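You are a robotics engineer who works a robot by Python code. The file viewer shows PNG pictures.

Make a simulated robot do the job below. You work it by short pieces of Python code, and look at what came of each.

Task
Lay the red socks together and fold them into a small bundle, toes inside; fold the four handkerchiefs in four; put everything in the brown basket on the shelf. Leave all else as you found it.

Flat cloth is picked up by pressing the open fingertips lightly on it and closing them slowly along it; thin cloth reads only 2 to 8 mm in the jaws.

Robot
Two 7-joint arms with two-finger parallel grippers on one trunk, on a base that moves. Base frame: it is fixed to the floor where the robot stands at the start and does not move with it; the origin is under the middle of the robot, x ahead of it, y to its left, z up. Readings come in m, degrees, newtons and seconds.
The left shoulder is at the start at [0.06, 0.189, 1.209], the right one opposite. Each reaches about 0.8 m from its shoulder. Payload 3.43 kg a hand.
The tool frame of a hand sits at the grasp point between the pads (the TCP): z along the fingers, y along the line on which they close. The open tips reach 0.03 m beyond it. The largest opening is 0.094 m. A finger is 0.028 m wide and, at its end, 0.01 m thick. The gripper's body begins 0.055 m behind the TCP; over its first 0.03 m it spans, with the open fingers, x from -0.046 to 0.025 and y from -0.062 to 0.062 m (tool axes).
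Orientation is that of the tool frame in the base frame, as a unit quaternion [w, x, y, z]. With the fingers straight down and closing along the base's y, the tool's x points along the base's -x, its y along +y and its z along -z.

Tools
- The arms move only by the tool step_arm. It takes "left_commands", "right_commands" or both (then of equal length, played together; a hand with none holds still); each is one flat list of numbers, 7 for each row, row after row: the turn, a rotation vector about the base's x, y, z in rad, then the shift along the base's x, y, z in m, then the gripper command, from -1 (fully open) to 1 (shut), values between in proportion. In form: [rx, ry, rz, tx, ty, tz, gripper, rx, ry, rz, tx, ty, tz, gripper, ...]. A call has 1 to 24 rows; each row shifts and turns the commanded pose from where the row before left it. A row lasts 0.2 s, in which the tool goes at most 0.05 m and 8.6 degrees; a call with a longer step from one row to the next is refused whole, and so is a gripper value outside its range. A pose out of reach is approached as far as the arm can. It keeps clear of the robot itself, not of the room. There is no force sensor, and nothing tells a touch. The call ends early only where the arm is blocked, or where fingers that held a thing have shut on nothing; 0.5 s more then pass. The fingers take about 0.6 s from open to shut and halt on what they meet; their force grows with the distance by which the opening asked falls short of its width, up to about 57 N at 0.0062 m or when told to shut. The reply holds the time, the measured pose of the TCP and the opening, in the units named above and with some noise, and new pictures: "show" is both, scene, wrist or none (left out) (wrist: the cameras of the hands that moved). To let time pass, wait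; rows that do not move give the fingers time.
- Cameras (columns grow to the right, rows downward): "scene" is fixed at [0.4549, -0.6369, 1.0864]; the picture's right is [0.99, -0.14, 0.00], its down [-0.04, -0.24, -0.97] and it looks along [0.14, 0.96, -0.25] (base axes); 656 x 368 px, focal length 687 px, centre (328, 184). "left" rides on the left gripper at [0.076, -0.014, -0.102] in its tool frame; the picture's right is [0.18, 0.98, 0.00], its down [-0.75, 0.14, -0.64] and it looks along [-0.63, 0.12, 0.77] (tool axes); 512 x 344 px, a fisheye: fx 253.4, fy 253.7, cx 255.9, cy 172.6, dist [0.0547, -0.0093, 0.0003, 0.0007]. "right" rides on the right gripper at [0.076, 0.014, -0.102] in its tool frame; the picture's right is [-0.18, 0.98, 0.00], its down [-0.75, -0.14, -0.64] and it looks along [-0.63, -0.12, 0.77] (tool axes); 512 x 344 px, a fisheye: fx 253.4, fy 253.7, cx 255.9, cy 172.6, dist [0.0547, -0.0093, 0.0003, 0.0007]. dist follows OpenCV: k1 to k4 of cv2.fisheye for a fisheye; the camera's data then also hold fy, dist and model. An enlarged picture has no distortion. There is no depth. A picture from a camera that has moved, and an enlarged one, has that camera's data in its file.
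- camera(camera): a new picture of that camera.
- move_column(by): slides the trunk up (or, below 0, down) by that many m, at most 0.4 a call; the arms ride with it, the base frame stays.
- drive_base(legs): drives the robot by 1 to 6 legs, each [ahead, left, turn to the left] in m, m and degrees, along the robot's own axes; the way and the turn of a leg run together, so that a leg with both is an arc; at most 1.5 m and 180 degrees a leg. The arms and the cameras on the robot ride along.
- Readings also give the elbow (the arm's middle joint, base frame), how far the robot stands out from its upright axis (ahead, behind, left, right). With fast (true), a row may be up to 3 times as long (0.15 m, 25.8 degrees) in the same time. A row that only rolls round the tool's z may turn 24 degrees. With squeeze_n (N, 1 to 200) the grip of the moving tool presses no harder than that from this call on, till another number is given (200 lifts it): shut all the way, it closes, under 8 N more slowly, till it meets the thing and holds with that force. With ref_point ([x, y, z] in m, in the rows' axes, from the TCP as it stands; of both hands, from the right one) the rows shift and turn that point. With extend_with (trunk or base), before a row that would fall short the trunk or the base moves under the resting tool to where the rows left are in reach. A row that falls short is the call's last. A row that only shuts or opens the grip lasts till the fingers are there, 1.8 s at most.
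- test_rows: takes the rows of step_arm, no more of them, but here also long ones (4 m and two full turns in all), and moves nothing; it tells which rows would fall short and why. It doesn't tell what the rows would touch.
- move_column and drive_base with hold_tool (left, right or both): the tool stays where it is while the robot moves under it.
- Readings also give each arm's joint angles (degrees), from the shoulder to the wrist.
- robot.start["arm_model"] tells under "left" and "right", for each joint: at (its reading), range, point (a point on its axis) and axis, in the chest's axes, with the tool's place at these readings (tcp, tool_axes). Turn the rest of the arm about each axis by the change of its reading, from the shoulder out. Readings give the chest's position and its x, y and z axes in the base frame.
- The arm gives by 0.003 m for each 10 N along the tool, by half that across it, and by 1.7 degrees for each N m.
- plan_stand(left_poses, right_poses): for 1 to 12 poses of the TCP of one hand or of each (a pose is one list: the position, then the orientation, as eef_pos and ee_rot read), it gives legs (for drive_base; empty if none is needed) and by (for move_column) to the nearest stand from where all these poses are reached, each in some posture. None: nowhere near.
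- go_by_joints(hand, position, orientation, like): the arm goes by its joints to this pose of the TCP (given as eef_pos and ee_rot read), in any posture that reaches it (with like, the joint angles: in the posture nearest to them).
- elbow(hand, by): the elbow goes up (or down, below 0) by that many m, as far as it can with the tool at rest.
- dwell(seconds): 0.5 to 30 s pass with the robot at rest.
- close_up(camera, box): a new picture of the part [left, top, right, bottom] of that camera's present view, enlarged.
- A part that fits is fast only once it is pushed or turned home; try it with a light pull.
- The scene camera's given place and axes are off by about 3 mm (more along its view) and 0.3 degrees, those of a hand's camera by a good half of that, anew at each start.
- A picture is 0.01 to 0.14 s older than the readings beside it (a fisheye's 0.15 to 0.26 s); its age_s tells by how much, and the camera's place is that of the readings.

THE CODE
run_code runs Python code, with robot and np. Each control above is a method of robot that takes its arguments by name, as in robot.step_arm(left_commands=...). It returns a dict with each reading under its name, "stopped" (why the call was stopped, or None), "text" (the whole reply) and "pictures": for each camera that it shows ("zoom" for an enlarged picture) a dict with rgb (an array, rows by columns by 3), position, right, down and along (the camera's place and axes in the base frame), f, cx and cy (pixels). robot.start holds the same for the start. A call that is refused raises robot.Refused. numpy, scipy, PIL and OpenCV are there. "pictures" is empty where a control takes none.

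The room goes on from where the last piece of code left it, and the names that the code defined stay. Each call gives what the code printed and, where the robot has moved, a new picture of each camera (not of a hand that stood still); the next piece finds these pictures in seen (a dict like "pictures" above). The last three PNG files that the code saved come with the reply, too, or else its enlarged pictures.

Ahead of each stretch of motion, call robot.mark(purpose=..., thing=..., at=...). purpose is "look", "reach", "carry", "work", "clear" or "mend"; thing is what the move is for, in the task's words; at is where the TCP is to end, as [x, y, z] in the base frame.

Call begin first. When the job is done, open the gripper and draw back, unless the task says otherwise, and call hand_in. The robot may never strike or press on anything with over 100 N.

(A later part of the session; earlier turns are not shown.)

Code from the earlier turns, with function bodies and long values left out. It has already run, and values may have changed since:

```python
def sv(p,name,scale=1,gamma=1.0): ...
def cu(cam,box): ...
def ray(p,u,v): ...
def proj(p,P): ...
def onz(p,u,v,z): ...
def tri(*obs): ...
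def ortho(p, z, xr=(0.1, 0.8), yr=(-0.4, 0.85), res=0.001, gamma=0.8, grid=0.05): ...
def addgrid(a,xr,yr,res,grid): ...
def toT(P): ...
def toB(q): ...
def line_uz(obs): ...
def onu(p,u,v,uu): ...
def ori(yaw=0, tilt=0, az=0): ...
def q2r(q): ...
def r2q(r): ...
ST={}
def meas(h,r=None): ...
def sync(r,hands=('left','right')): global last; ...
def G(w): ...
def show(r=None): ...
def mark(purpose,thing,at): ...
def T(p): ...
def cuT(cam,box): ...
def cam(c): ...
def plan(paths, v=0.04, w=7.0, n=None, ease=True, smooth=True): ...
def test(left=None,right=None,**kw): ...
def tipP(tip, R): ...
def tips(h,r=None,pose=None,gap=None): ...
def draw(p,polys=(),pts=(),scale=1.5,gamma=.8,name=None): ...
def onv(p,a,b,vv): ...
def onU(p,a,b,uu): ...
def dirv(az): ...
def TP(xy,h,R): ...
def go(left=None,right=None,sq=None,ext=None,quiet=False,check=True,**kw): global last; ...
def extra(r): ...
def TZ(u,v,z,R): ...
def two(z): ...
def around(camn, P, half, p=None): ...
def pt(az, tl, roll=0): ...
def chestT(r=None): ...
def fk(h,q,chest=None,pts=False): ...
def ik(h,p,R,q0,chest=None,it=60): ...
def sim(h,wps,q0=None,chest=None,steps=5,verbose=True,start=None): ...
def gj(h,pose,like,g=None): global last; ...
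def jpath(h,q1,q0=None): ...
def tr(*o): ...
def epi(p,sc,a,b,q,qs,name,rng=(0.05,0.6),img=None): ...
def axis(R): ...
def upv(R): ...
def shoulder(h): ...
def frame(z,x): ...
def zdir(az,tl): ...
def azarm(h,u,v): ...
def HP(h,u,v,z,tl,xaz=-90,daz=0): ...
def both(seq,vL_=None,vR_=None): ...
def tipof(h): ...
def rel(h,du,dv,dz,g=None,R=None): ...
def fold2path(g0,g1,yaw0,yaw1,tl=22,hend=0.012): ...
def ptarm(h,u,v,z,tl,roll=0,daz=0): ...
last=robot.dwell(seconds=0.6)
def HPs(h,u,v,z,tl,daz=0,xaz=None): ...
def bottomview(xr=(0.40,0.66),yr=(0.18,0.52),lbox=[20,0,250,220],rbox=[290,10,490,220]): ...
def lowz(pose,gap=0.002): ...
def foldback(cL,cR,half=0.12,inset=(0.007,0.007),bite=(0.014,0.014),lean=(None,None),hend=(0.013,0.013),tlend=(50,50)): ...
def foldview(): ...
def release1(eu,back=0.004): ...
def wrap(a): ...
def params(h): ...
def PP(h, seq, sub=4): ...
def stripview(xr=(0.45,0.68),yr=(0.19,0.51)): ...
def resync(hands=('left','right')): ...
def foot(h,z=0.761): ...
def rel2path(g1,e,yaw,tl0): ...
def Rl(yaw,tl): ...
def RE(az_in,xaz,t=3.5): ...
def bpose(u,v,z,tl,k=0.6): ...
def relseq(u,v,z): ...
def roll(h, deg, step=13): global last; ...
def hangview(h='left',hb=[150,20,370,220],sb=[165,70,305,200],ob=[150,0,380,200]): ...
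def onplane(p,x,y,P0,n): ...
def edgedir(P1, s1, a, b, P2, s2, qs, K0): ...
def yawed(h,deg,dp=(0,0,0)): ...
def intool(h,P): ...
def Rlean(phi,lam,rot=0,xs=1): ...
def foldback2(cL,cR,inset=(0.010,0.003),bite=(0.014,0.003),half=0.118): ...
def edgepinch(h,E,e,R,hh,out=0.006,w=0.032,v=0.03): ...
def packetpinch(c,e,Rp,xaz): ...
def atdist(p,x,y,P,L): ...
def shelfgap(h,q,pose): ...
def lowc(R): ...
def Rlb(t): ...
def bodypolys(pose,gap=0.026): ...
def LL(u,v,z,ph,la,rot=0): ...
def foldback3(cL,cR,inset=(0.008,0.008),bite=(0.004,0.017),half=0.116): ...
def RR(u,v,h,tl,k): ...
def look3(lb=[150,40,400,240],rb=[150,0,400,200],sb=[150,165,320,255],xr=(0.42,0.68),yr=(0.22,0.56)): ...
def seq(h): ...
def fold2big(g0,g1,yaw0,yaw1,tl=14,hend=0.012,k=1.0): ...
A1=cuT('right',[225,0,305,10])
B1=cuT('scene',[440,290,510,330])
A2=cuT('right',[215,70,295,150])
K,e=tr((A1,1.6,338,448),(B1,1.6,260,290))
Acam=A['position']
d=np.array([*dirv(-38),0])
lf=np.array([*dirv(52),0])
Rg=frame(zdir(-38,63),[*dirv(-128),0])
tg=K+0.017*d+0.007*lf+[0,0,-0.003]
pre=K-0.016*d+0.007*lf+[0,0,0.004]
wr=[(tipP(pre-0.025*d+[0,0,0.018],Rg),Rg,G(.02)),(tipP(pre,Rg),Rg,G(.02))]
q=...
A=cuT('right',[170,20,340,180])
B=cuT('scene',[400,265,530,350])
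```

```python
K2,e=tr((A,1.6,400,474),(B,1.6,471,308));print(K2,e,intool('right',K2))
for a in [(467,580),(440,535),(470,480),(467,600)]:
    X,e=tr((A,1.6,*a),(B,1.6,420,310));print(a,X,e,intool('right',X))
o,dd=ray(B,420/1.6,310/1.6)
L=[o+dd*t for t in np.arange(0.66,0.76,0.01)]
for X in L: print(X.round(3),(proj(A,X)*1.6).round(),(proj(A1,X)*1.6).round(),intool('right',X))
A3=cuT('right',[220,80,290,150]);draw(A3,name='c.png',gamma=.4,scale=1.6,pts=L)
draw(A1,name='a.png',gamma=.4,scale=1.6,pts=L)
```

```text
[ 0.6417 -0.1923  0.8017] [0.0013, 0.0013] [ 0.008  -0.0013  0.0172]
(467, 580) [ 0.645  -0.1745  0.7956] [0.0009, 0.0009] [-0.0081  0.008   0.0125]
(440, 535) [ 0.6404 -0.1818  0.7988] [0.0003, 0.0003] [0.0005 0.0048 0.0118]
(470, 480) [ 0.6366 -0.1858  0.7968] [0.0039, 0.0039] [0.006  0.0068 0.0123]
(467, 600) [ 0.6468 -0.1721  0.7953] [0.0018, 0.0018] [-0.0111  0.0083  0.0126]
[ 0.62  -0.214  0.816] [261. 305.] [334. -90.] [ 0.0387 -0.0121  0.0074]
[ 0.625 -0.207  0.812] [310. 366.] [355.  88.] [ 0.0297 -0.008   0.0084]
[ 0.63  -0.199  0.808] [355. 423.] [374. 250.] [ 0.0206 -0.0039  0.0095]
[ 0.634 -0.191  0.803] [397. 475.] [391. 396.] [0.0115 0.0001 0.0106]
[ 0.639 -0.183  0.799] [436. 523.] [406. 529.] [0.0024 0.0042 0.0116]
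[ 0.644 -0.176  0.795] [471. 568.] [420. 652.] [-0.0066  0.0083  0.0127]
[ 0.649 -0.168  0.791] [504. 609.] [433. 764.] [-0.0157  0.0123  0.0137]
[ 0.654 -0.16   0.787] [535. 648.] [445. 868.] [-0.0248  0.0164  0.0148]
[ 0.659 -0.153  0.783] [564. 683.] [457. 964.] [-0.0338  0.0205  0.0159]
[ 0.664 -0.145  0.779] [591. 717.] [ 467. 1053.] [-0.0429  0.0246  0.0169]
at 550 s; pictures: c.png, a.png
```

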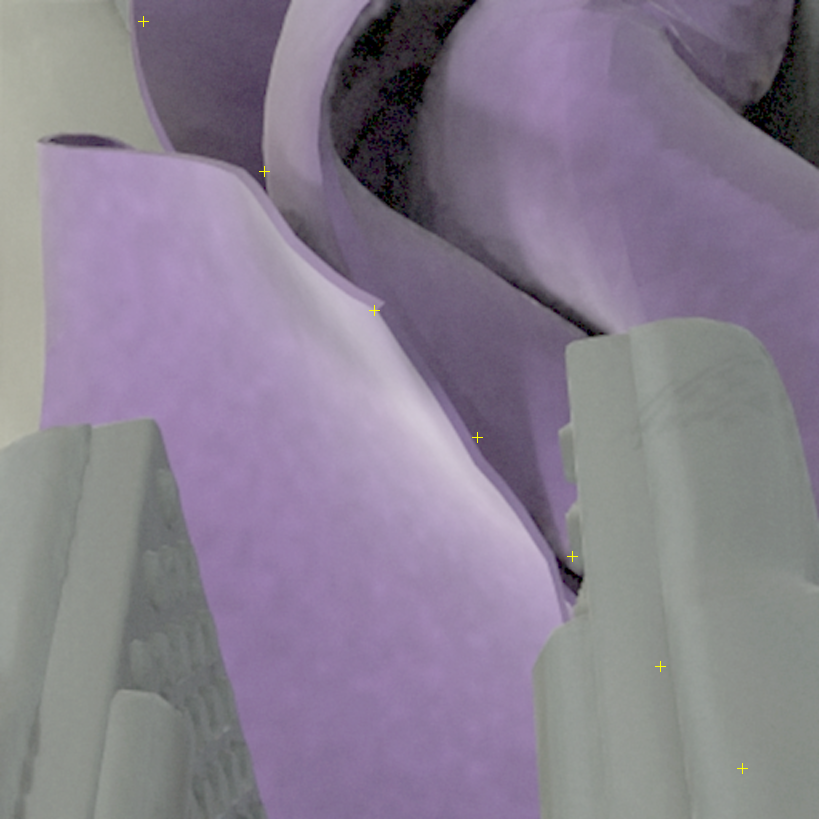

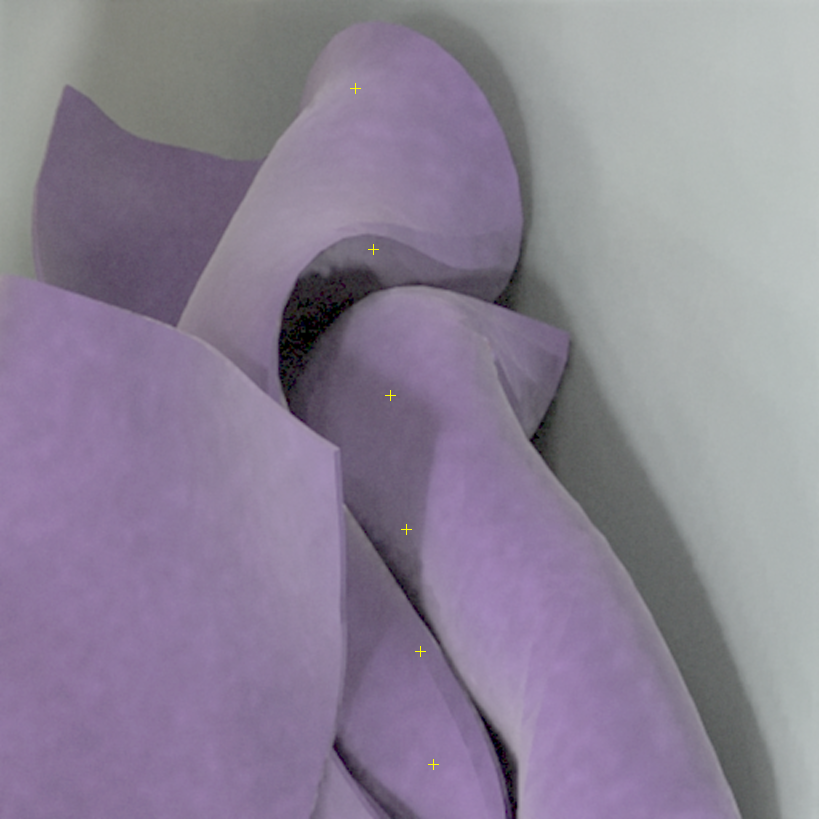

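```python
edgedir(A1,1.6,(345,510),(430,620),A3,1.6,[(380,210),(450,250),(520,292),(590,335)],K2)
edgedir(A1,1.6,(280,330),(290,405),A3,1.6,[(330,130),(345,175)],K2)
edgedir(A1,1.6,(338,448),(344,660),A3,1.6,[(430,390),(480,465),(545,550),(565,615)],K2)
edgedir(A1,1.6,(338,448),(190,335),A3,1.6,[(300,245),(245,175)],K2)
```

```text
(380, 210) [ 0.6706 -0.2051  0.7869] az -24.0 el -25.0 len 0.035
(450, 250) [ 0.6693 -0.2005  0.7841] az -17.0 el -31.0 len 0.034
(520, 292) [ 0.6678 -0.1958  0.7814] az -8.0 el -38.0 len 0.033
(590, 335) [ 0.666  -0.191   0.7788] az 3.0 el -43.0 len 0.033
(330, 130) [ 0.6615 -0.2087  0.7913] az -40.0 el -22.0 len 0.028
(345, 175) [ 0.6609 -0.2055  0.7919] az -35.0 el -23.0 len 0.025
(430, 390) [ 0.6509 -0.189   0.7964] az 20.0 el -28.0 len 0.011
(480, 465) [ 0.655  -0.1843  0.794 ] az 31.0 el -26.0 len 0.017
(545, 550) [ 0.6611 -0.1785  0.7901] az 35.0 el -26.0 len 0.027
(565, 615) [ 0.6615 -0.1742  0.7906] az 43.0 el -22.0 len 0.029
(300, 245) [ 0.6598 -0.2021  0.797 ] az -29.0 el -13.0 len 0.021
(245, 175) [ 0.6713 -0.2107  0.7944] az -32.0 el -12.0 len 0.036
at 550 s; pictures: none, as the robot has not moved
```

```python
t0=tipof('right')
p1=t0+0.005*d+[0,0,-0.009];p2=t0+0.032*d+[0,0,-0.0095]
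go(right=[(tipP(p1,Rg),Rg),(tipP(p2,Rg),Rg)],n=[2,3.5])
A=cuT('right',[200,50,320,170]);draw(A,name='c.png',gamma=.45,scale=1.6,pts=[K2])
B=cuT('scene',[420,275,520,340]);draw(B,name='b.png',gamma=.45,scale=1.6)
print(intool('right',K2))
```

```text
left T [0.4441 0.5486 0.9506] err [ 1.3 -0.7  1.5] rot err 0.4 gap 0.039 J [5.1, 23.5, 31.3, 120.6, 2.2, -9.4, -7.5] elb [0.337 0.539 1.417]
right T [ 0.6385 -0.1792  0.8128] err [-0.3 -0.6  2.5] rot err 0.3 gap 0.02 J [29.3, 79.0, 34.4, 43.9, 11.6, -40.7, -94.7] elb [0.374 0.001 1.144]
t 551.2 stopped None chest [0.0669 0.3305 1.2082]
[ 0.0084  0.005  -0.0155]
at 551 s; pictures: scene, right, c.png, b.png
```

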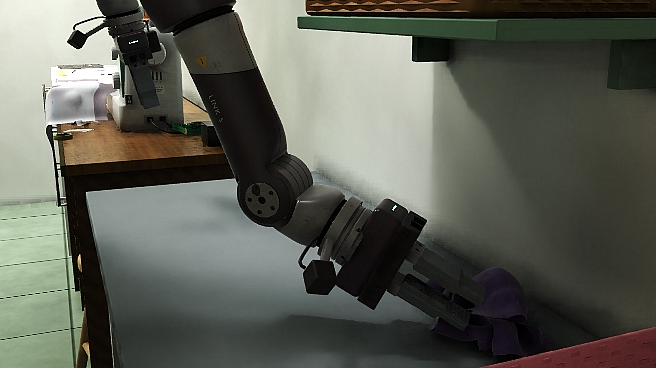

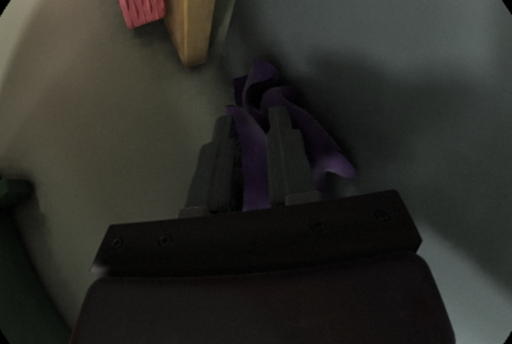

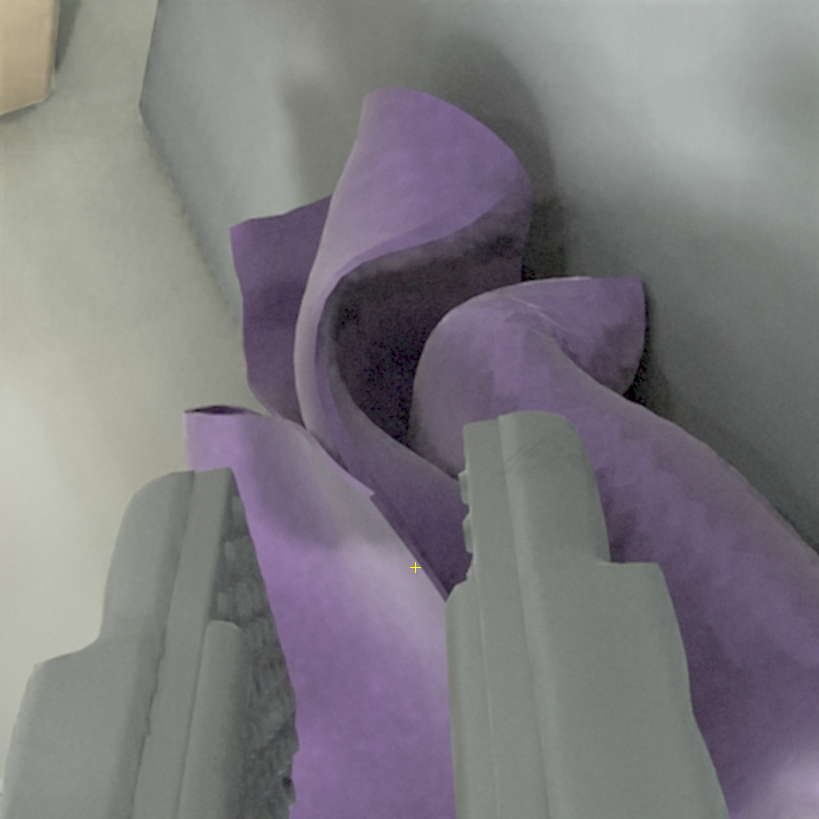

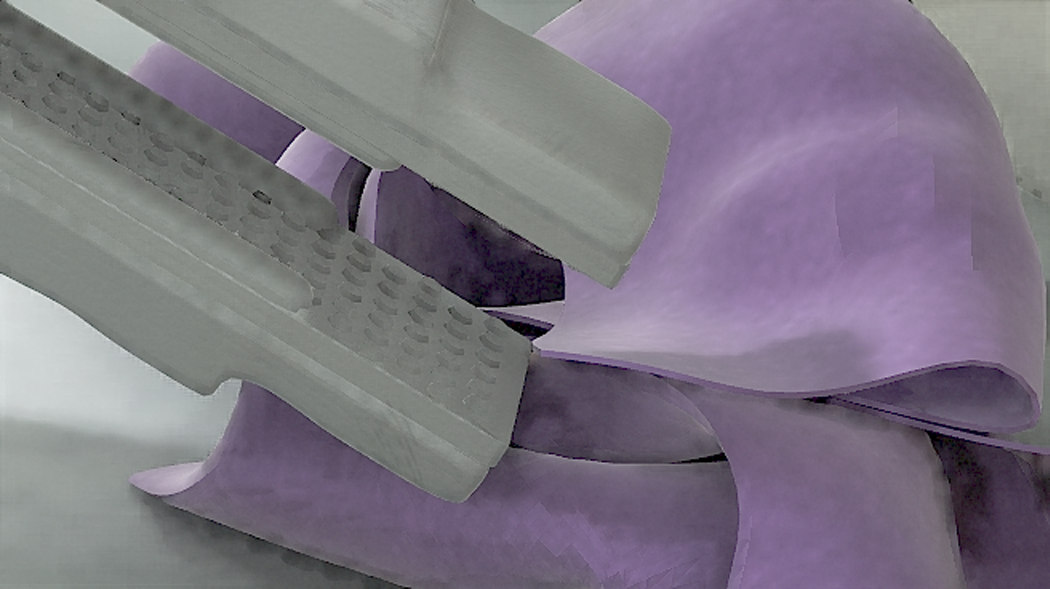

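```python
K3,e=tr((A,1.6,372,493),(B,1.6,533,347));print(K3,e,intool('right',K3))
for b in [(487,310),(550,325),(552,330),(565,290),(500,305)]:
    o,dd=ray(B,b[0]/1.6,b[1]/1.6);print(b,[(intool('right',o+dd*t).round(3).tolist()) for t in (0.70,0.72,0.74)])
A4=cuT('right',[230,90,360,220]);draw(A4,name='c.png',gamma=.4,scale=1.6)
B4=cuT('scene',[450,295,490,322]);draw(B4,name='b.png',gamma=.4,scale=1.6)
```

```text
[ 0.652  -0.2008  0.7999] [0.001, 0.001] [ 0.0087  0.0006 -0.0028]
(487, 310) [[0.001, 0.002, -0.008], [-0.017, 0.01, -0.006], [-0.036, 0.018, -0.003]]
(550, 325) [[0.001, -0.0, -0.002], [-0.018, 0.008, 0.001], [-0.036, 0.016, 0.004]]
(552, 330) [[0.001, 0.0, -0.001], [-0.017, 0.008, 0.001], [-0.036, 0.016, 0.004]]
(565, 290) [[-0.001, -0.004, -0.002], [-0.019, 0.004, 0.0], [-0.038, 0.012, 0.003]]
(500, 305) [[0.0, 0.001, -0.007], [-0.018, 0.009, -0.005], [-0.036, 0.017, -0.002]]
at 551 s; pictures: c.png, b.png
```

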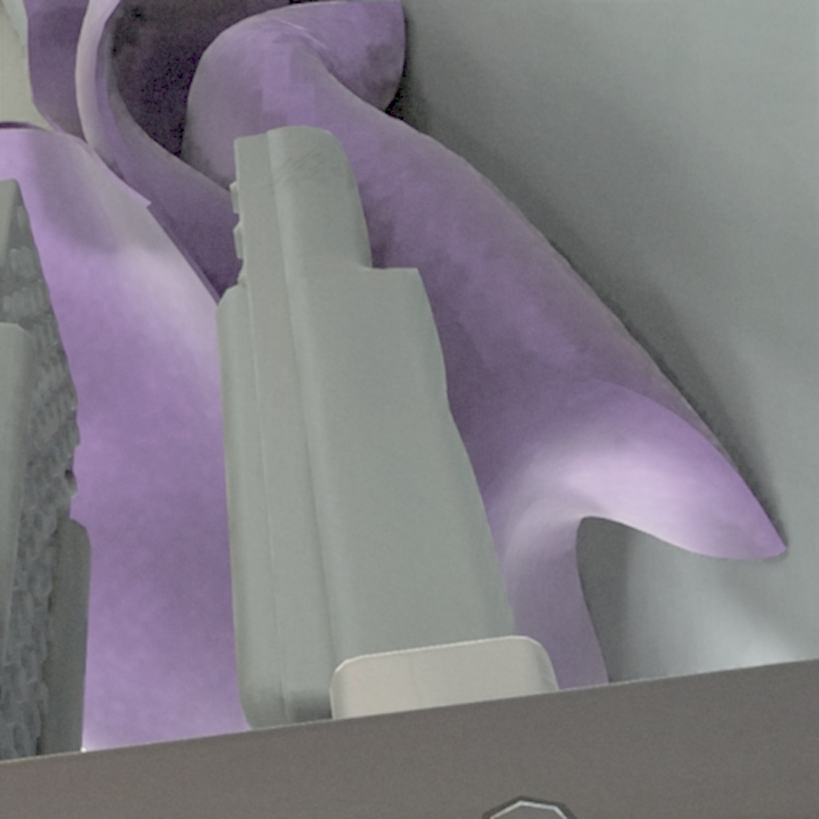

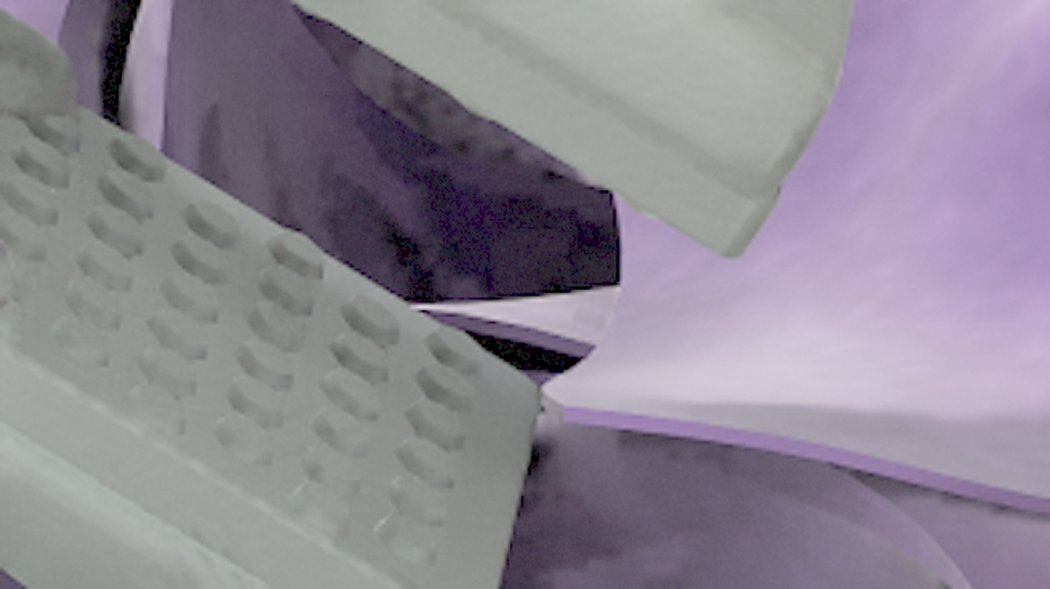

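```python
t0=tipof('right')
go(right=[(tipP(t0+0.001*d+[0,0,0.0035],Rg),Rg),(tipP(t0+0.016*d+[0,0,0.004],Rg),Rg)],n=[1,2.5],ease=False)
A=cuT('right',[200,50,320,170]);draw(A,name='c.png',gamma=.45,scale=1.6)
B=cuT('scene',[430,275,530,340]);draw(B,name='b.png',gamma=.45,scale=1.6)
```

```text
left T [0.4441 0.5485 0.9507] err [ 1.3 -0.8  1.6] rot err 0.4 gap 0.039 J [5.1, 23.5, 31.3, 120.6, 2.2, -9.4, -7.5] elb [0.337 0.539 1.417]
right T [ 0.6515 -0.1888  0.8163] err [ 0.  -0.3  2. ] rot err 0.2 gap 0.02 J [29.6, 81.4, 31.3, 41.3, 12.1, -37.4, -95.7] elb [ 0.376 -0.001  1.139]
t 552.5 stopped None chest [0.0668 0.3305 1.2082]
at 553 s; pictures: scene, right, c.png, b.png
```

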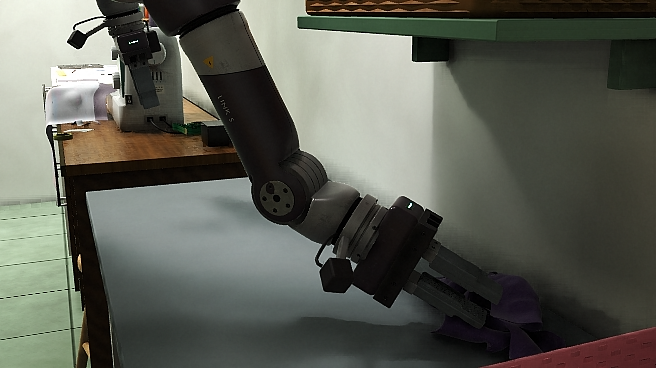

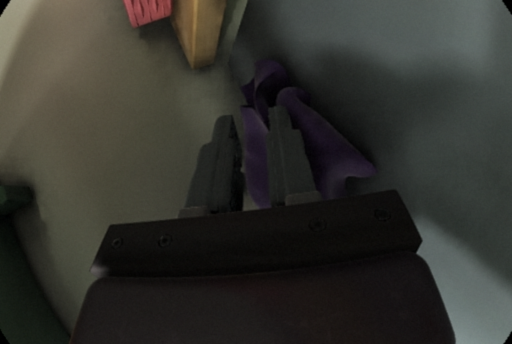

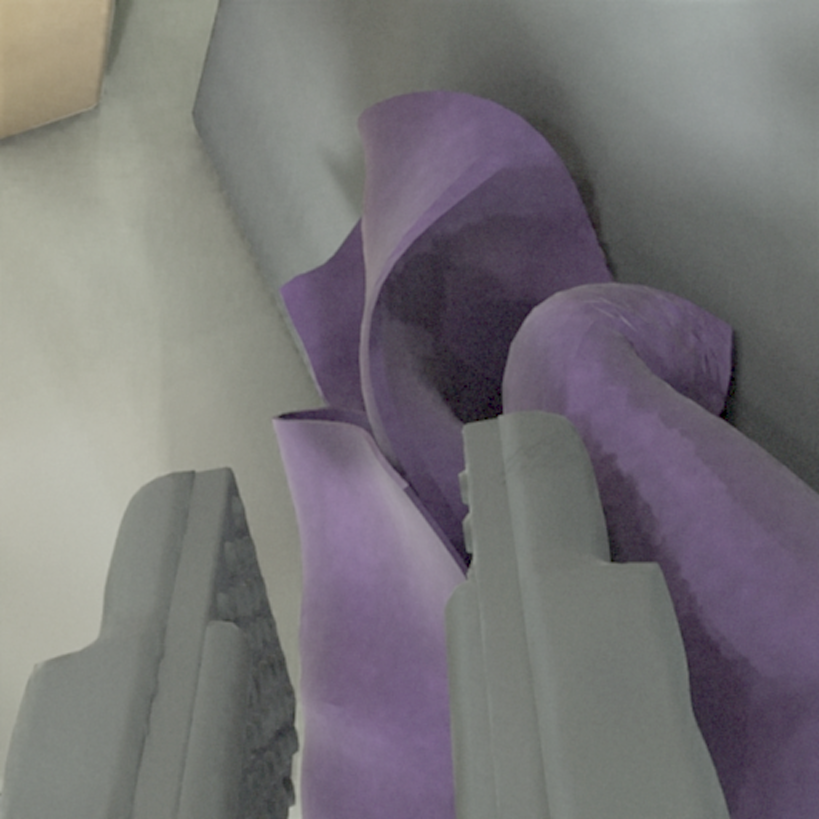

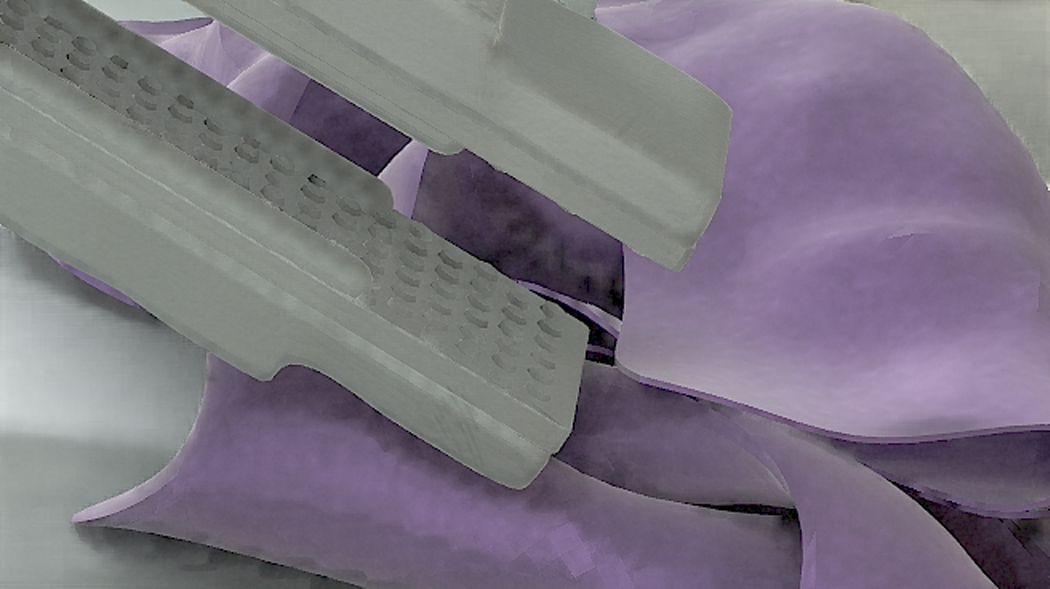

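```python
K3,e=tr((A,1.6,407,487),(B,1.6,619,364));print(K3,e,intool('right',K3))
A4=cuT('right',[235,80,295,140]);draw(A4,name='c.png',gamma=.4,scale=1.6)
B4=cuT('scene',[465,295,510,325]);draw(B4,name='b.png',gamma=.4,scale=1.6)
C=cuT('left',[0,100,40,160]);draw(C,name='a.png',gamma=.4,scale=1.6)
print(proj(cam('left'),K3))
```

```text
[ 0.6681 -0.2099  0.7991] [0.0011, 0.0011] [0.0065 0.0034 0.0011]
[-69.7925 136.0297]
at 553 s; pictures: c.png, b.png, a.png
```

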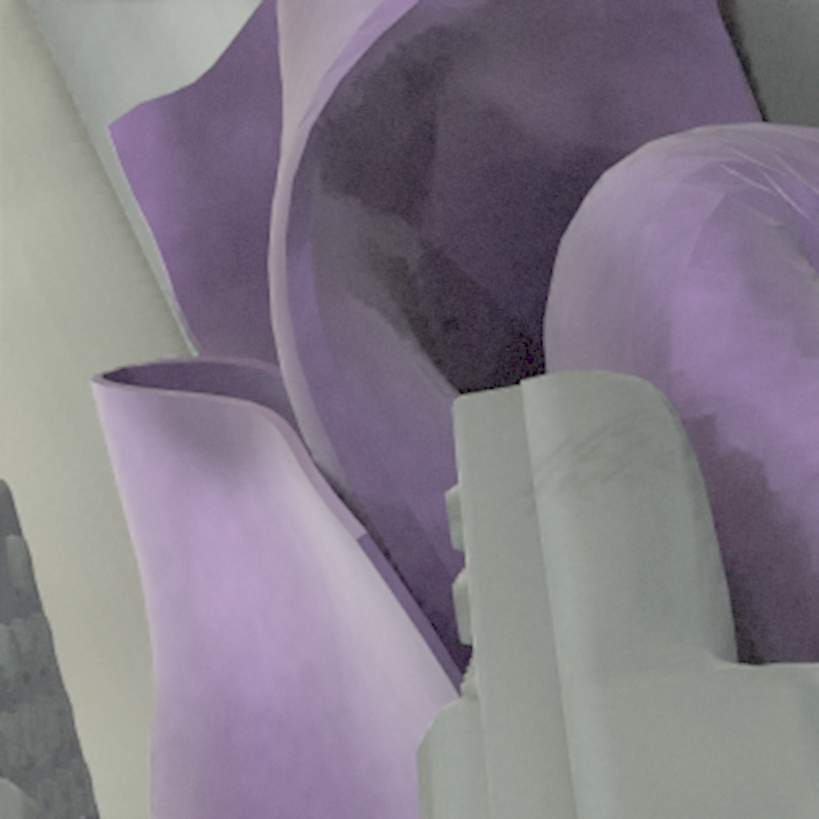

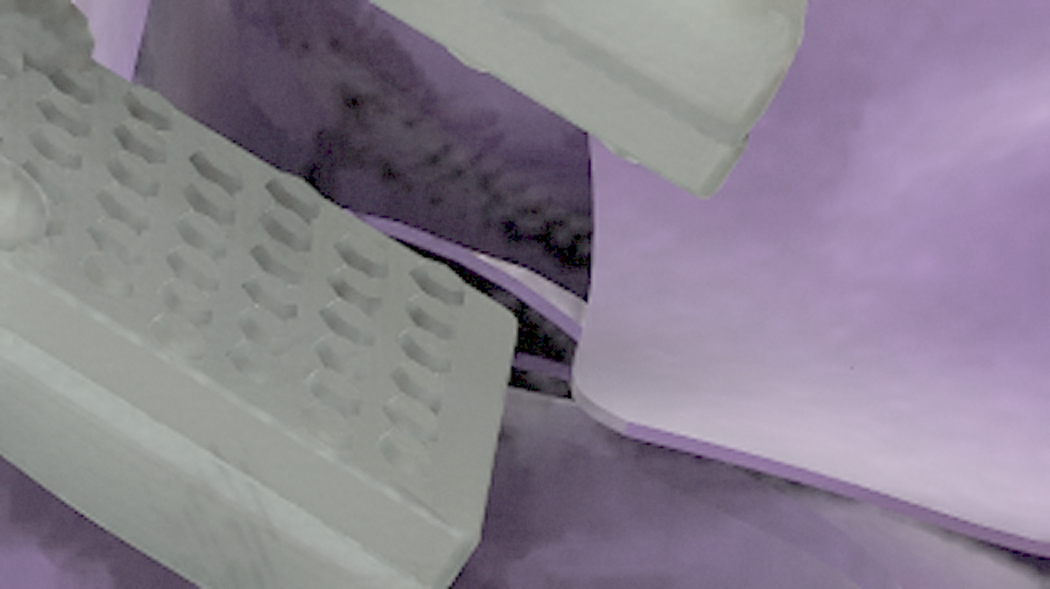

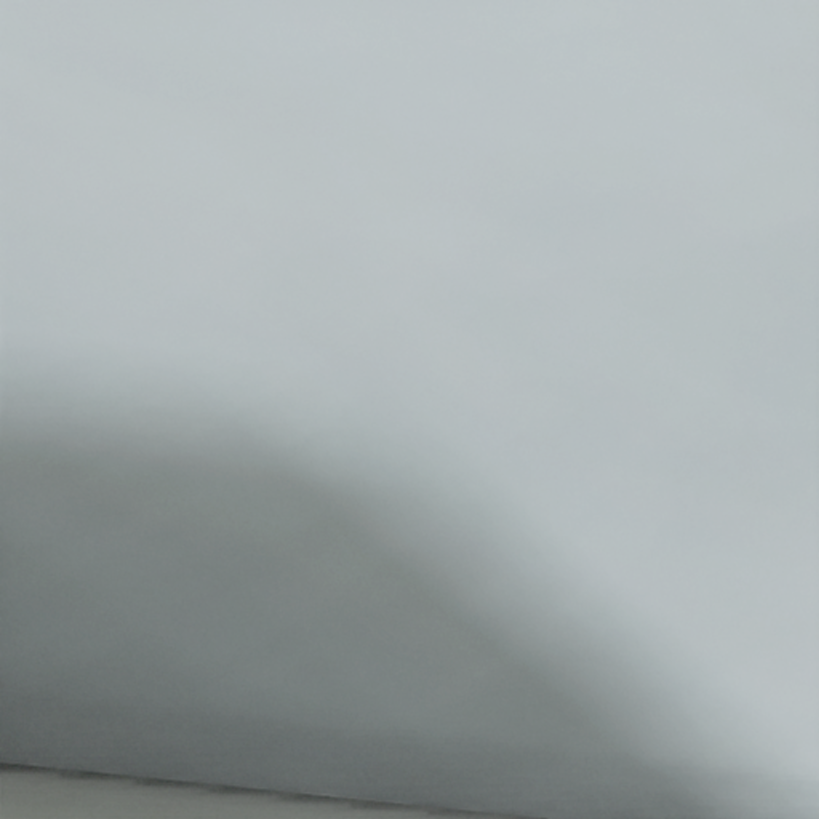

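```python
az=-25;d=np.array([*dirv(az),0]);lf=np.array([*dirv(az+90),0]);Rg=frame(zdir(az,65),[*dirv(az-90),0])
pre=K3-0.008*d-0.003*lf+[0,0,-0.001]
t0=tipof('right')
mark('mend','purple handkerchief, first corner',tipP(K3+0.015*d-0.003*lf,Rg))
go(right=[(tipP(t0-0.006*np.array([*dirv(-38),0])+[0,0,0.002],ST['right'][1]),ST['right'][1],G(.018)),(tipP(pre,Rg),Rg,G(.016))],n=[1.2,3])
A=cuT('right',[200,50,320,170]);draw(A,name='c.png',gamma=.45,scale=1.6,pts=[K3])
B=cuT('scene',[440,280,540,345]);draw(B,name='b.png',gamma=.45,scale=1.6,pts=[K3])
print(intool('right',K3))
```

```text
left T [0.4442 0.5484 0.9507] err [ 1.4 -0.9  1.6] rot err 0.3 gap 0.039 J [5.1, 23.6, 31.3, 120.6, 2.2, -9.4, -7.5] elb [0.338 0.538 1.417]
right T [ 0.6349 -0.1979  0.8131] err [-0.1 -0.2  2.3] rot err 0.2 gap 0.017 J [37.2, 81.6, 32.8, 41.4, -16.7, -41.6, -82.7] elb [ 0.352 -0.032  1.134]
t 554.2 stopped None chest [0.0667 0.3303 1.2082]
[-0.0034 -0.0022  0.0078]
at 554 s; pictures: scene, right, c.png, b.png
```

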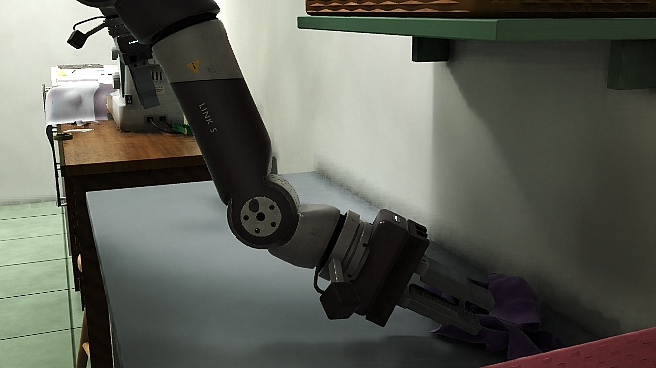

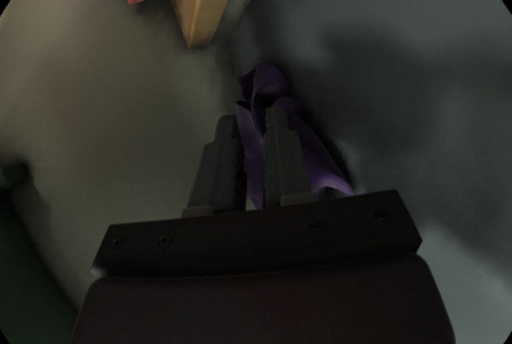

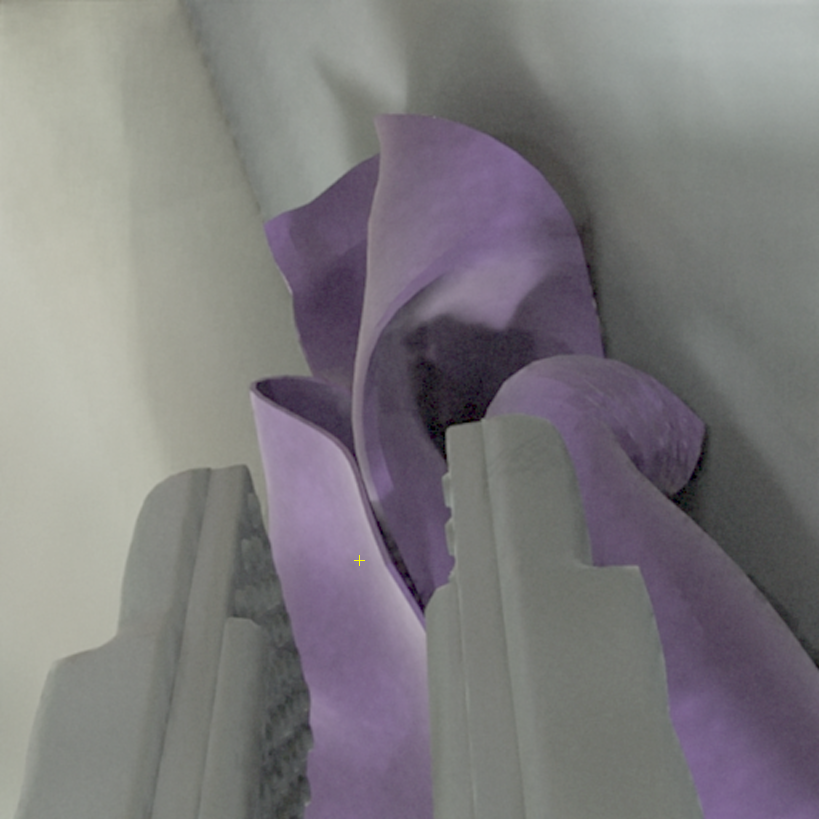

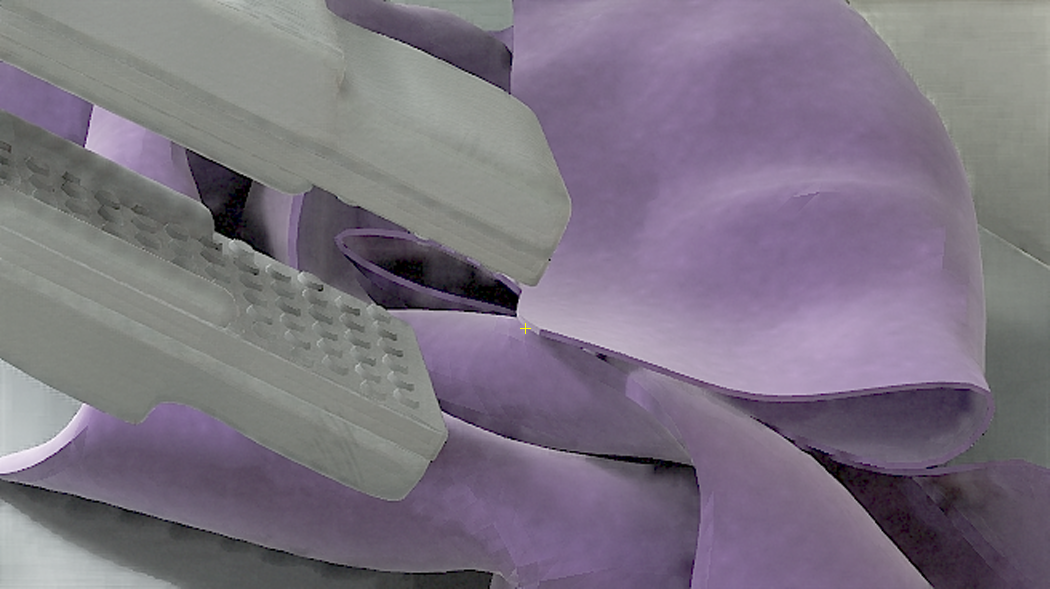

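```python
A4=cuT('right',[230,85,290,145]);draw(A4,name='c.png',gamma=.4,scale=1.6)
B4=cuT('scene',[470,300,520,335]);draw(B4,name='b.png',gamma=.4,scale=1.6)
for a in [(378,545),(385,560),(395,578)]:
    X,e=tr((A,1.6,*a),(B,1.6,540,331));print(a,X,e,intool('right',X))
for a in [(355,430),(362,470),(375,510)]:
    X,e=tr((A,1.6,*a),(B,1.6,632,374));print(a,X,e,intool('right',X))
```

```text
(378, 545) [ 0.6698 -0.2101  0.7974] [0.0011, 0.0011] [-0.0039 -0.0014  0.01  ]
(385, 560) [ 0.671  -0.2084  0.7966] [0.0009, 0.0009] [-0.0059 -0.0008  0.0106]
(395, 578) [ 0.6726 -0.2062  0.7956] [0.0007, 0.0007] [-0.0086 -0.0001  0.0115]
(355, 430) [ 0.6736 -0.2212  0.7954] [0.0022, 0.0022] [ 0.0045 -0.003   0.0182]
(362, 470) [ 0.6765 -0.2174  0.7943] [0.0013, 0.0013] [-0.0001 -0.0024  0.0196]
(375, 510) [ 0.6798 -0.213   0.7926] [0.0005, 0.0005] [-0.0055 -0.0014  0.0213]
at 554 s; pictures: c.png, b.png
```

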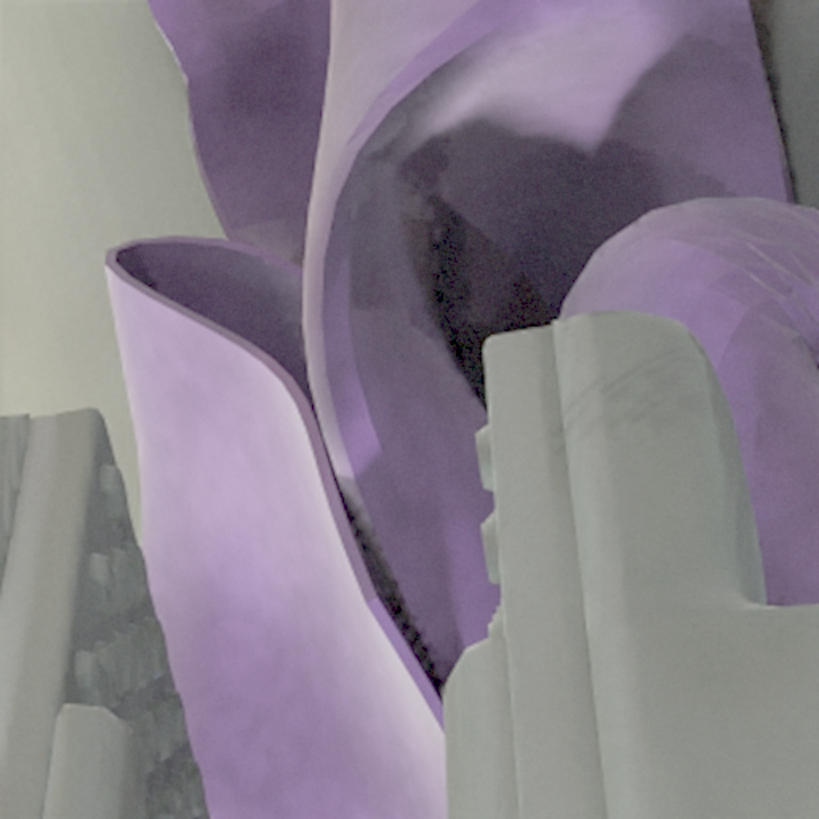

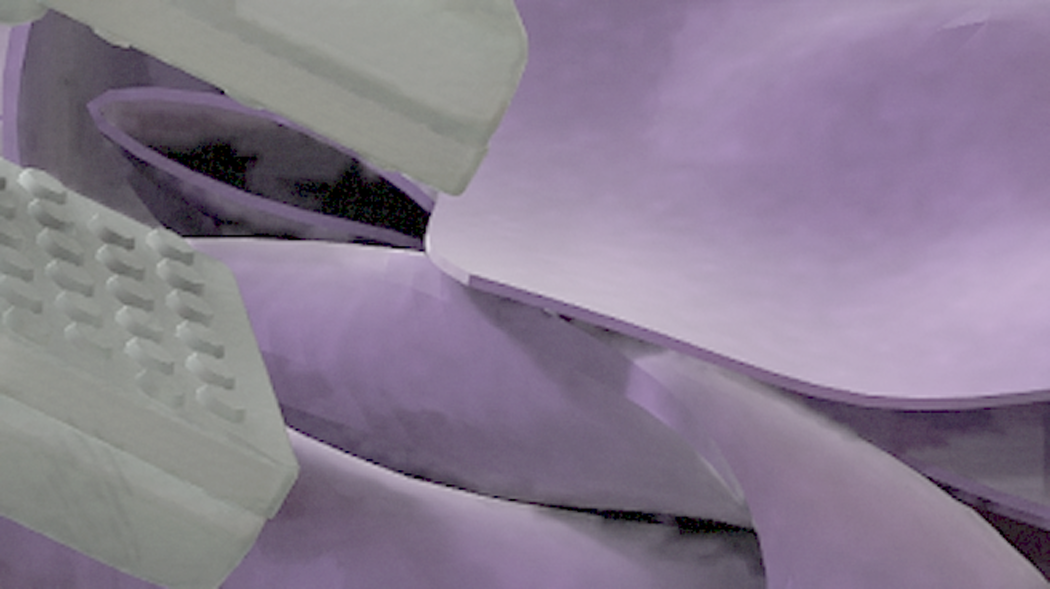

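```python
t0=tipof('right')
p1=t0+0.0205*d+[0,0,-0.004];p2=p1+0.001*d+[0,0,0.012]
go(right=[(tipP(t0+0.006*d+[0,0,-0.003],Rg),Rg),(tipP(p1,Rg),Rg),(tipP(p2,Rg),Rg)],n=[1.5,2.5,3])
A=cuT('right',[200,50,320,170]);draw(A,name='c.png',gamma=.45,scale=1.6)
B=cuT('scene',[450,280,550,345]);draw(B,name='b.png',gamma=.45,scale=1.6)
```

```text
left T [0.4442 0.5484 0.9507] err [ 1.4 -0.9  1.6] rot err 0.4 gap 0.039 J [5.1, 23.5, 31.3, 120.6, 2.3, -9.4, -7.5] elb [0.338 0.538 1.417]
right T [ 0.6544 -0.207   0.8214] err [-0.  -0.2  2.6] rot err 0.2 gap 0.017 J [36.6, 84.2, 28.8, 38.3, -17.3, -37.1, -81.1] elb [ 0.358 -0.031  1.131]
t 556.0 stopped None chest [0.0668 0.3303 1.2082]
at 556 s; pictures: scene, right, c.png, b.png
```

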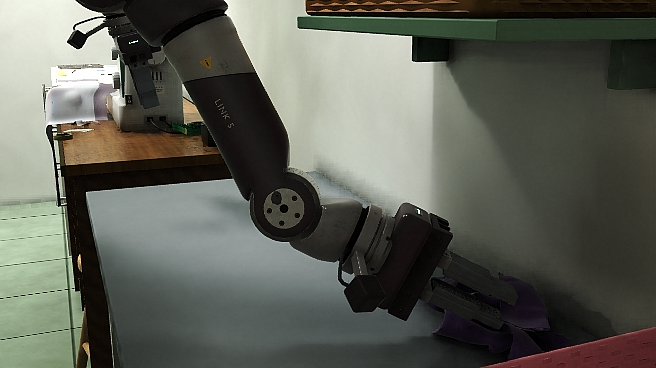

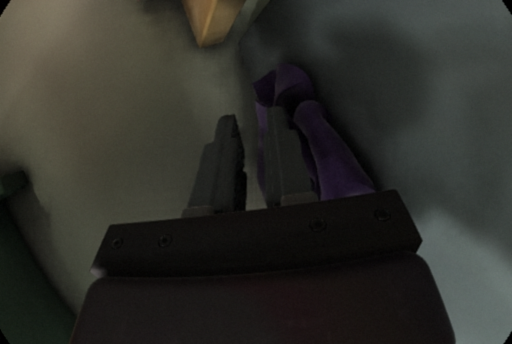

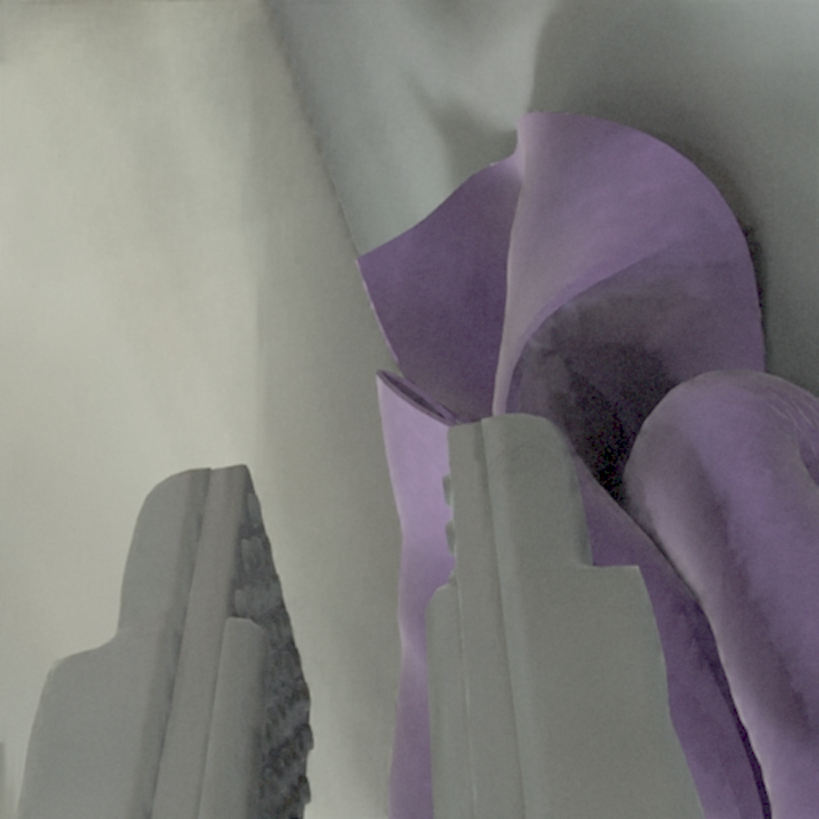

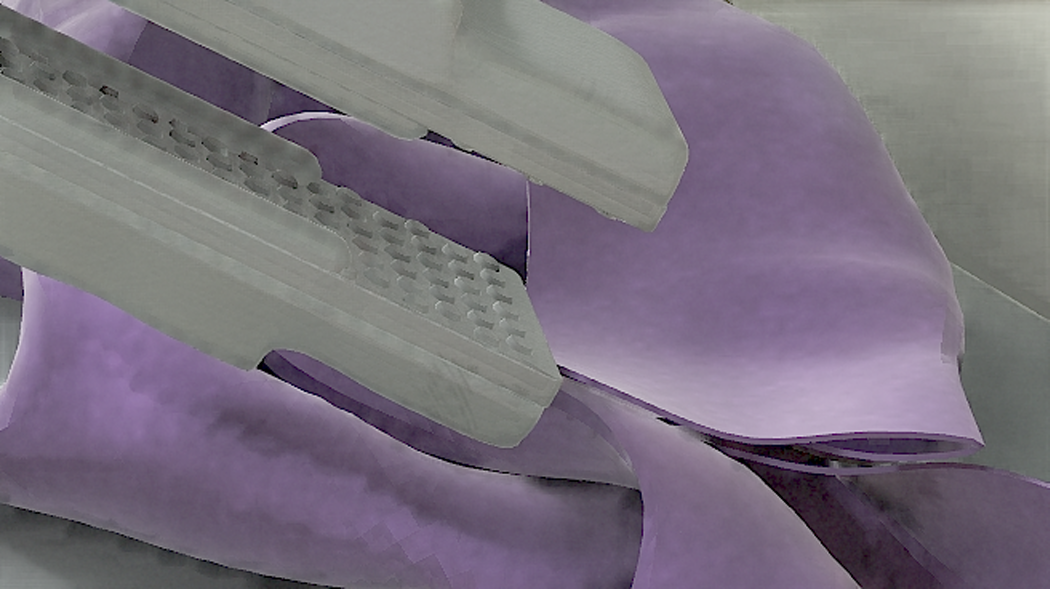

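```python
t0=tipof('right');Rg=frame(zdir(-34,62),[*dirv(-124),0])
pv=np.array([0.655,-0.152,0.828])
mark('mend','purple handkerchief, raised edge',tipP(pv,Rg))
go(right=[(tipP(t0-0.015*d+[0,0,0.012],ST['right'][1]),ST['right'][1],G(.02)),(tipP(pv,Rg),Rg,G(.024))],v=0.022)
A=cuT('right',[180,10,350,180]);draw(A,name='c.png',gamma=.45,scale=1.6)
B=cuT('scene',[420,255,570,355]);draw(B,name='b.png',gamma=.45,scale=1.6)
```

```text
left T [0.4441 0.5485 0.9507] err [ 1.3 -0.8  1.6] rot err 0.4 gap 0.039 J [5.1, 23.5, 31.3, 120.6, 2.3, -9.4, -7.6] elb [0.337 0.539 1.417]
right T [ 0.6328 -0.1371  0.8444] err [-0.2  0.1  2.3] rot err 0.1 gap 0.024 J [26.3, 66.0, 42.7, 53.8, 9.3, -44.7, -93.0] elb [0.379 0.016 1.19 ]
t 557.5 stopped None chest [0.0667 0.3305 1.2082]
at 558 s; pictures: scene, right, c.png, b.png
```

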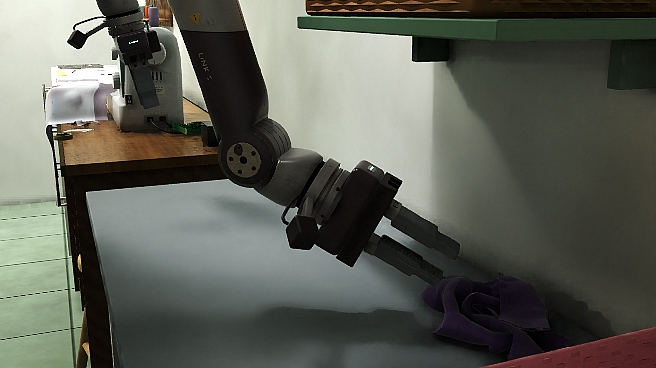

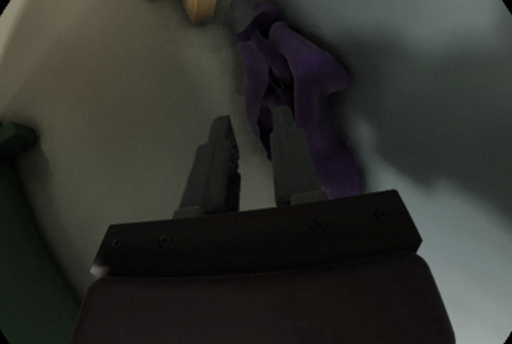

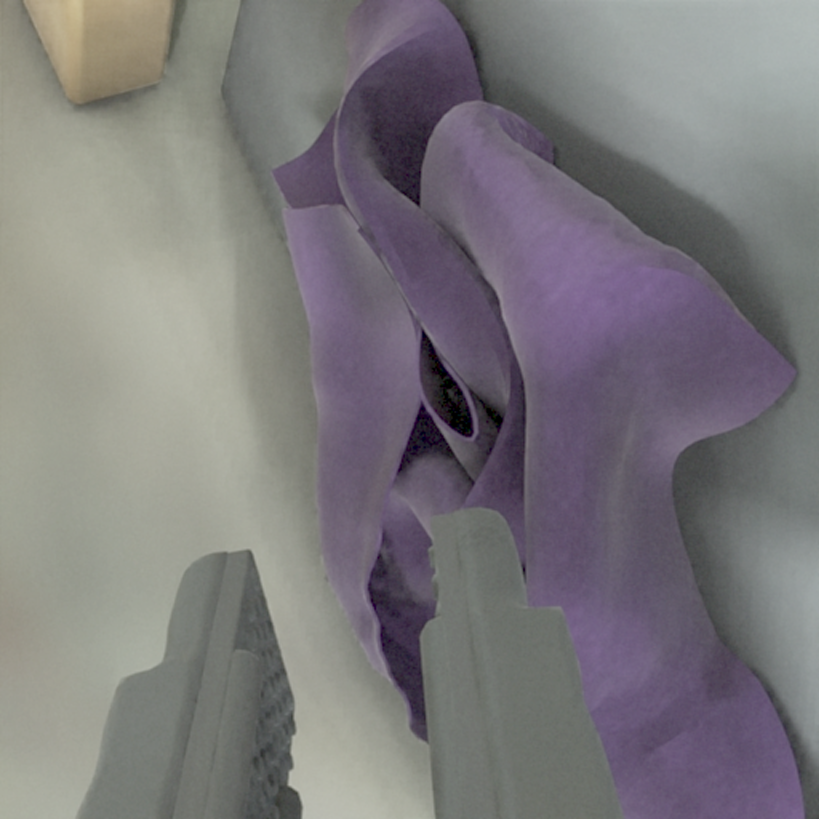

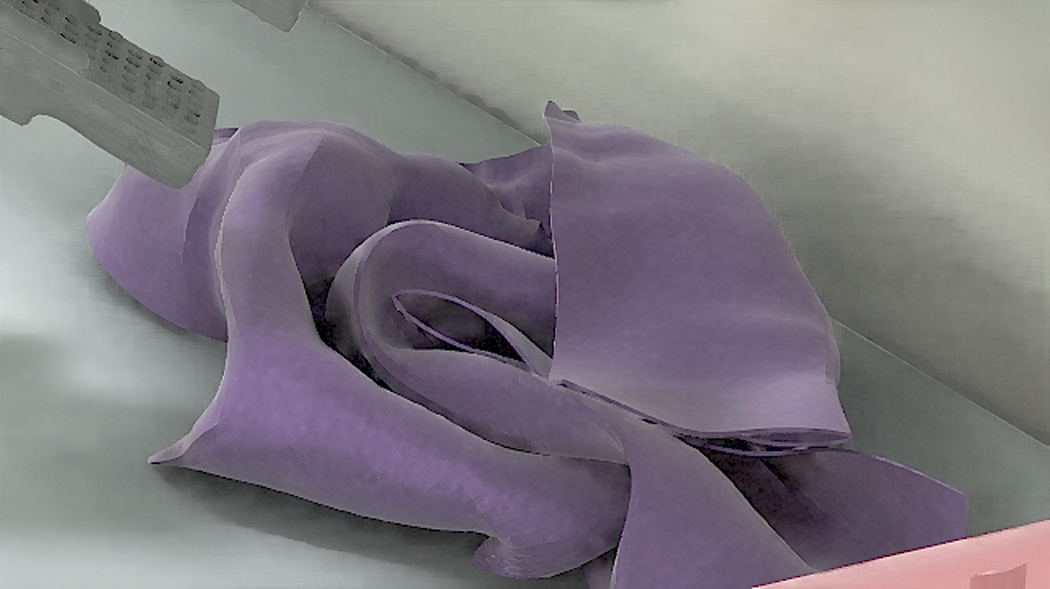

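```python
A4=cuT('right',[305,45,365,115]);draw(A4,name='c.png',gamma=.4,scale=1.6)
B4=cuT('scene',[425,315,475,350]);draw(B4,name='b.png',gamma=.4,scale=1.6)
print(tr((A,1.6,797,372),(B,1.6,149,461)))
A5=cuT('right',[250,0,380,210]);sv(ortho(A5,.77,(0.58,0.78),(-0.28,-0.04),0.0004,gamma=.45,grid=.02),'a.png')
```

```text
(array([ 0.6346, -0.1571,  0.7624]), [0.0003, 0.0003])
at 558 s; pictures: c.png, b.png, a.png
```

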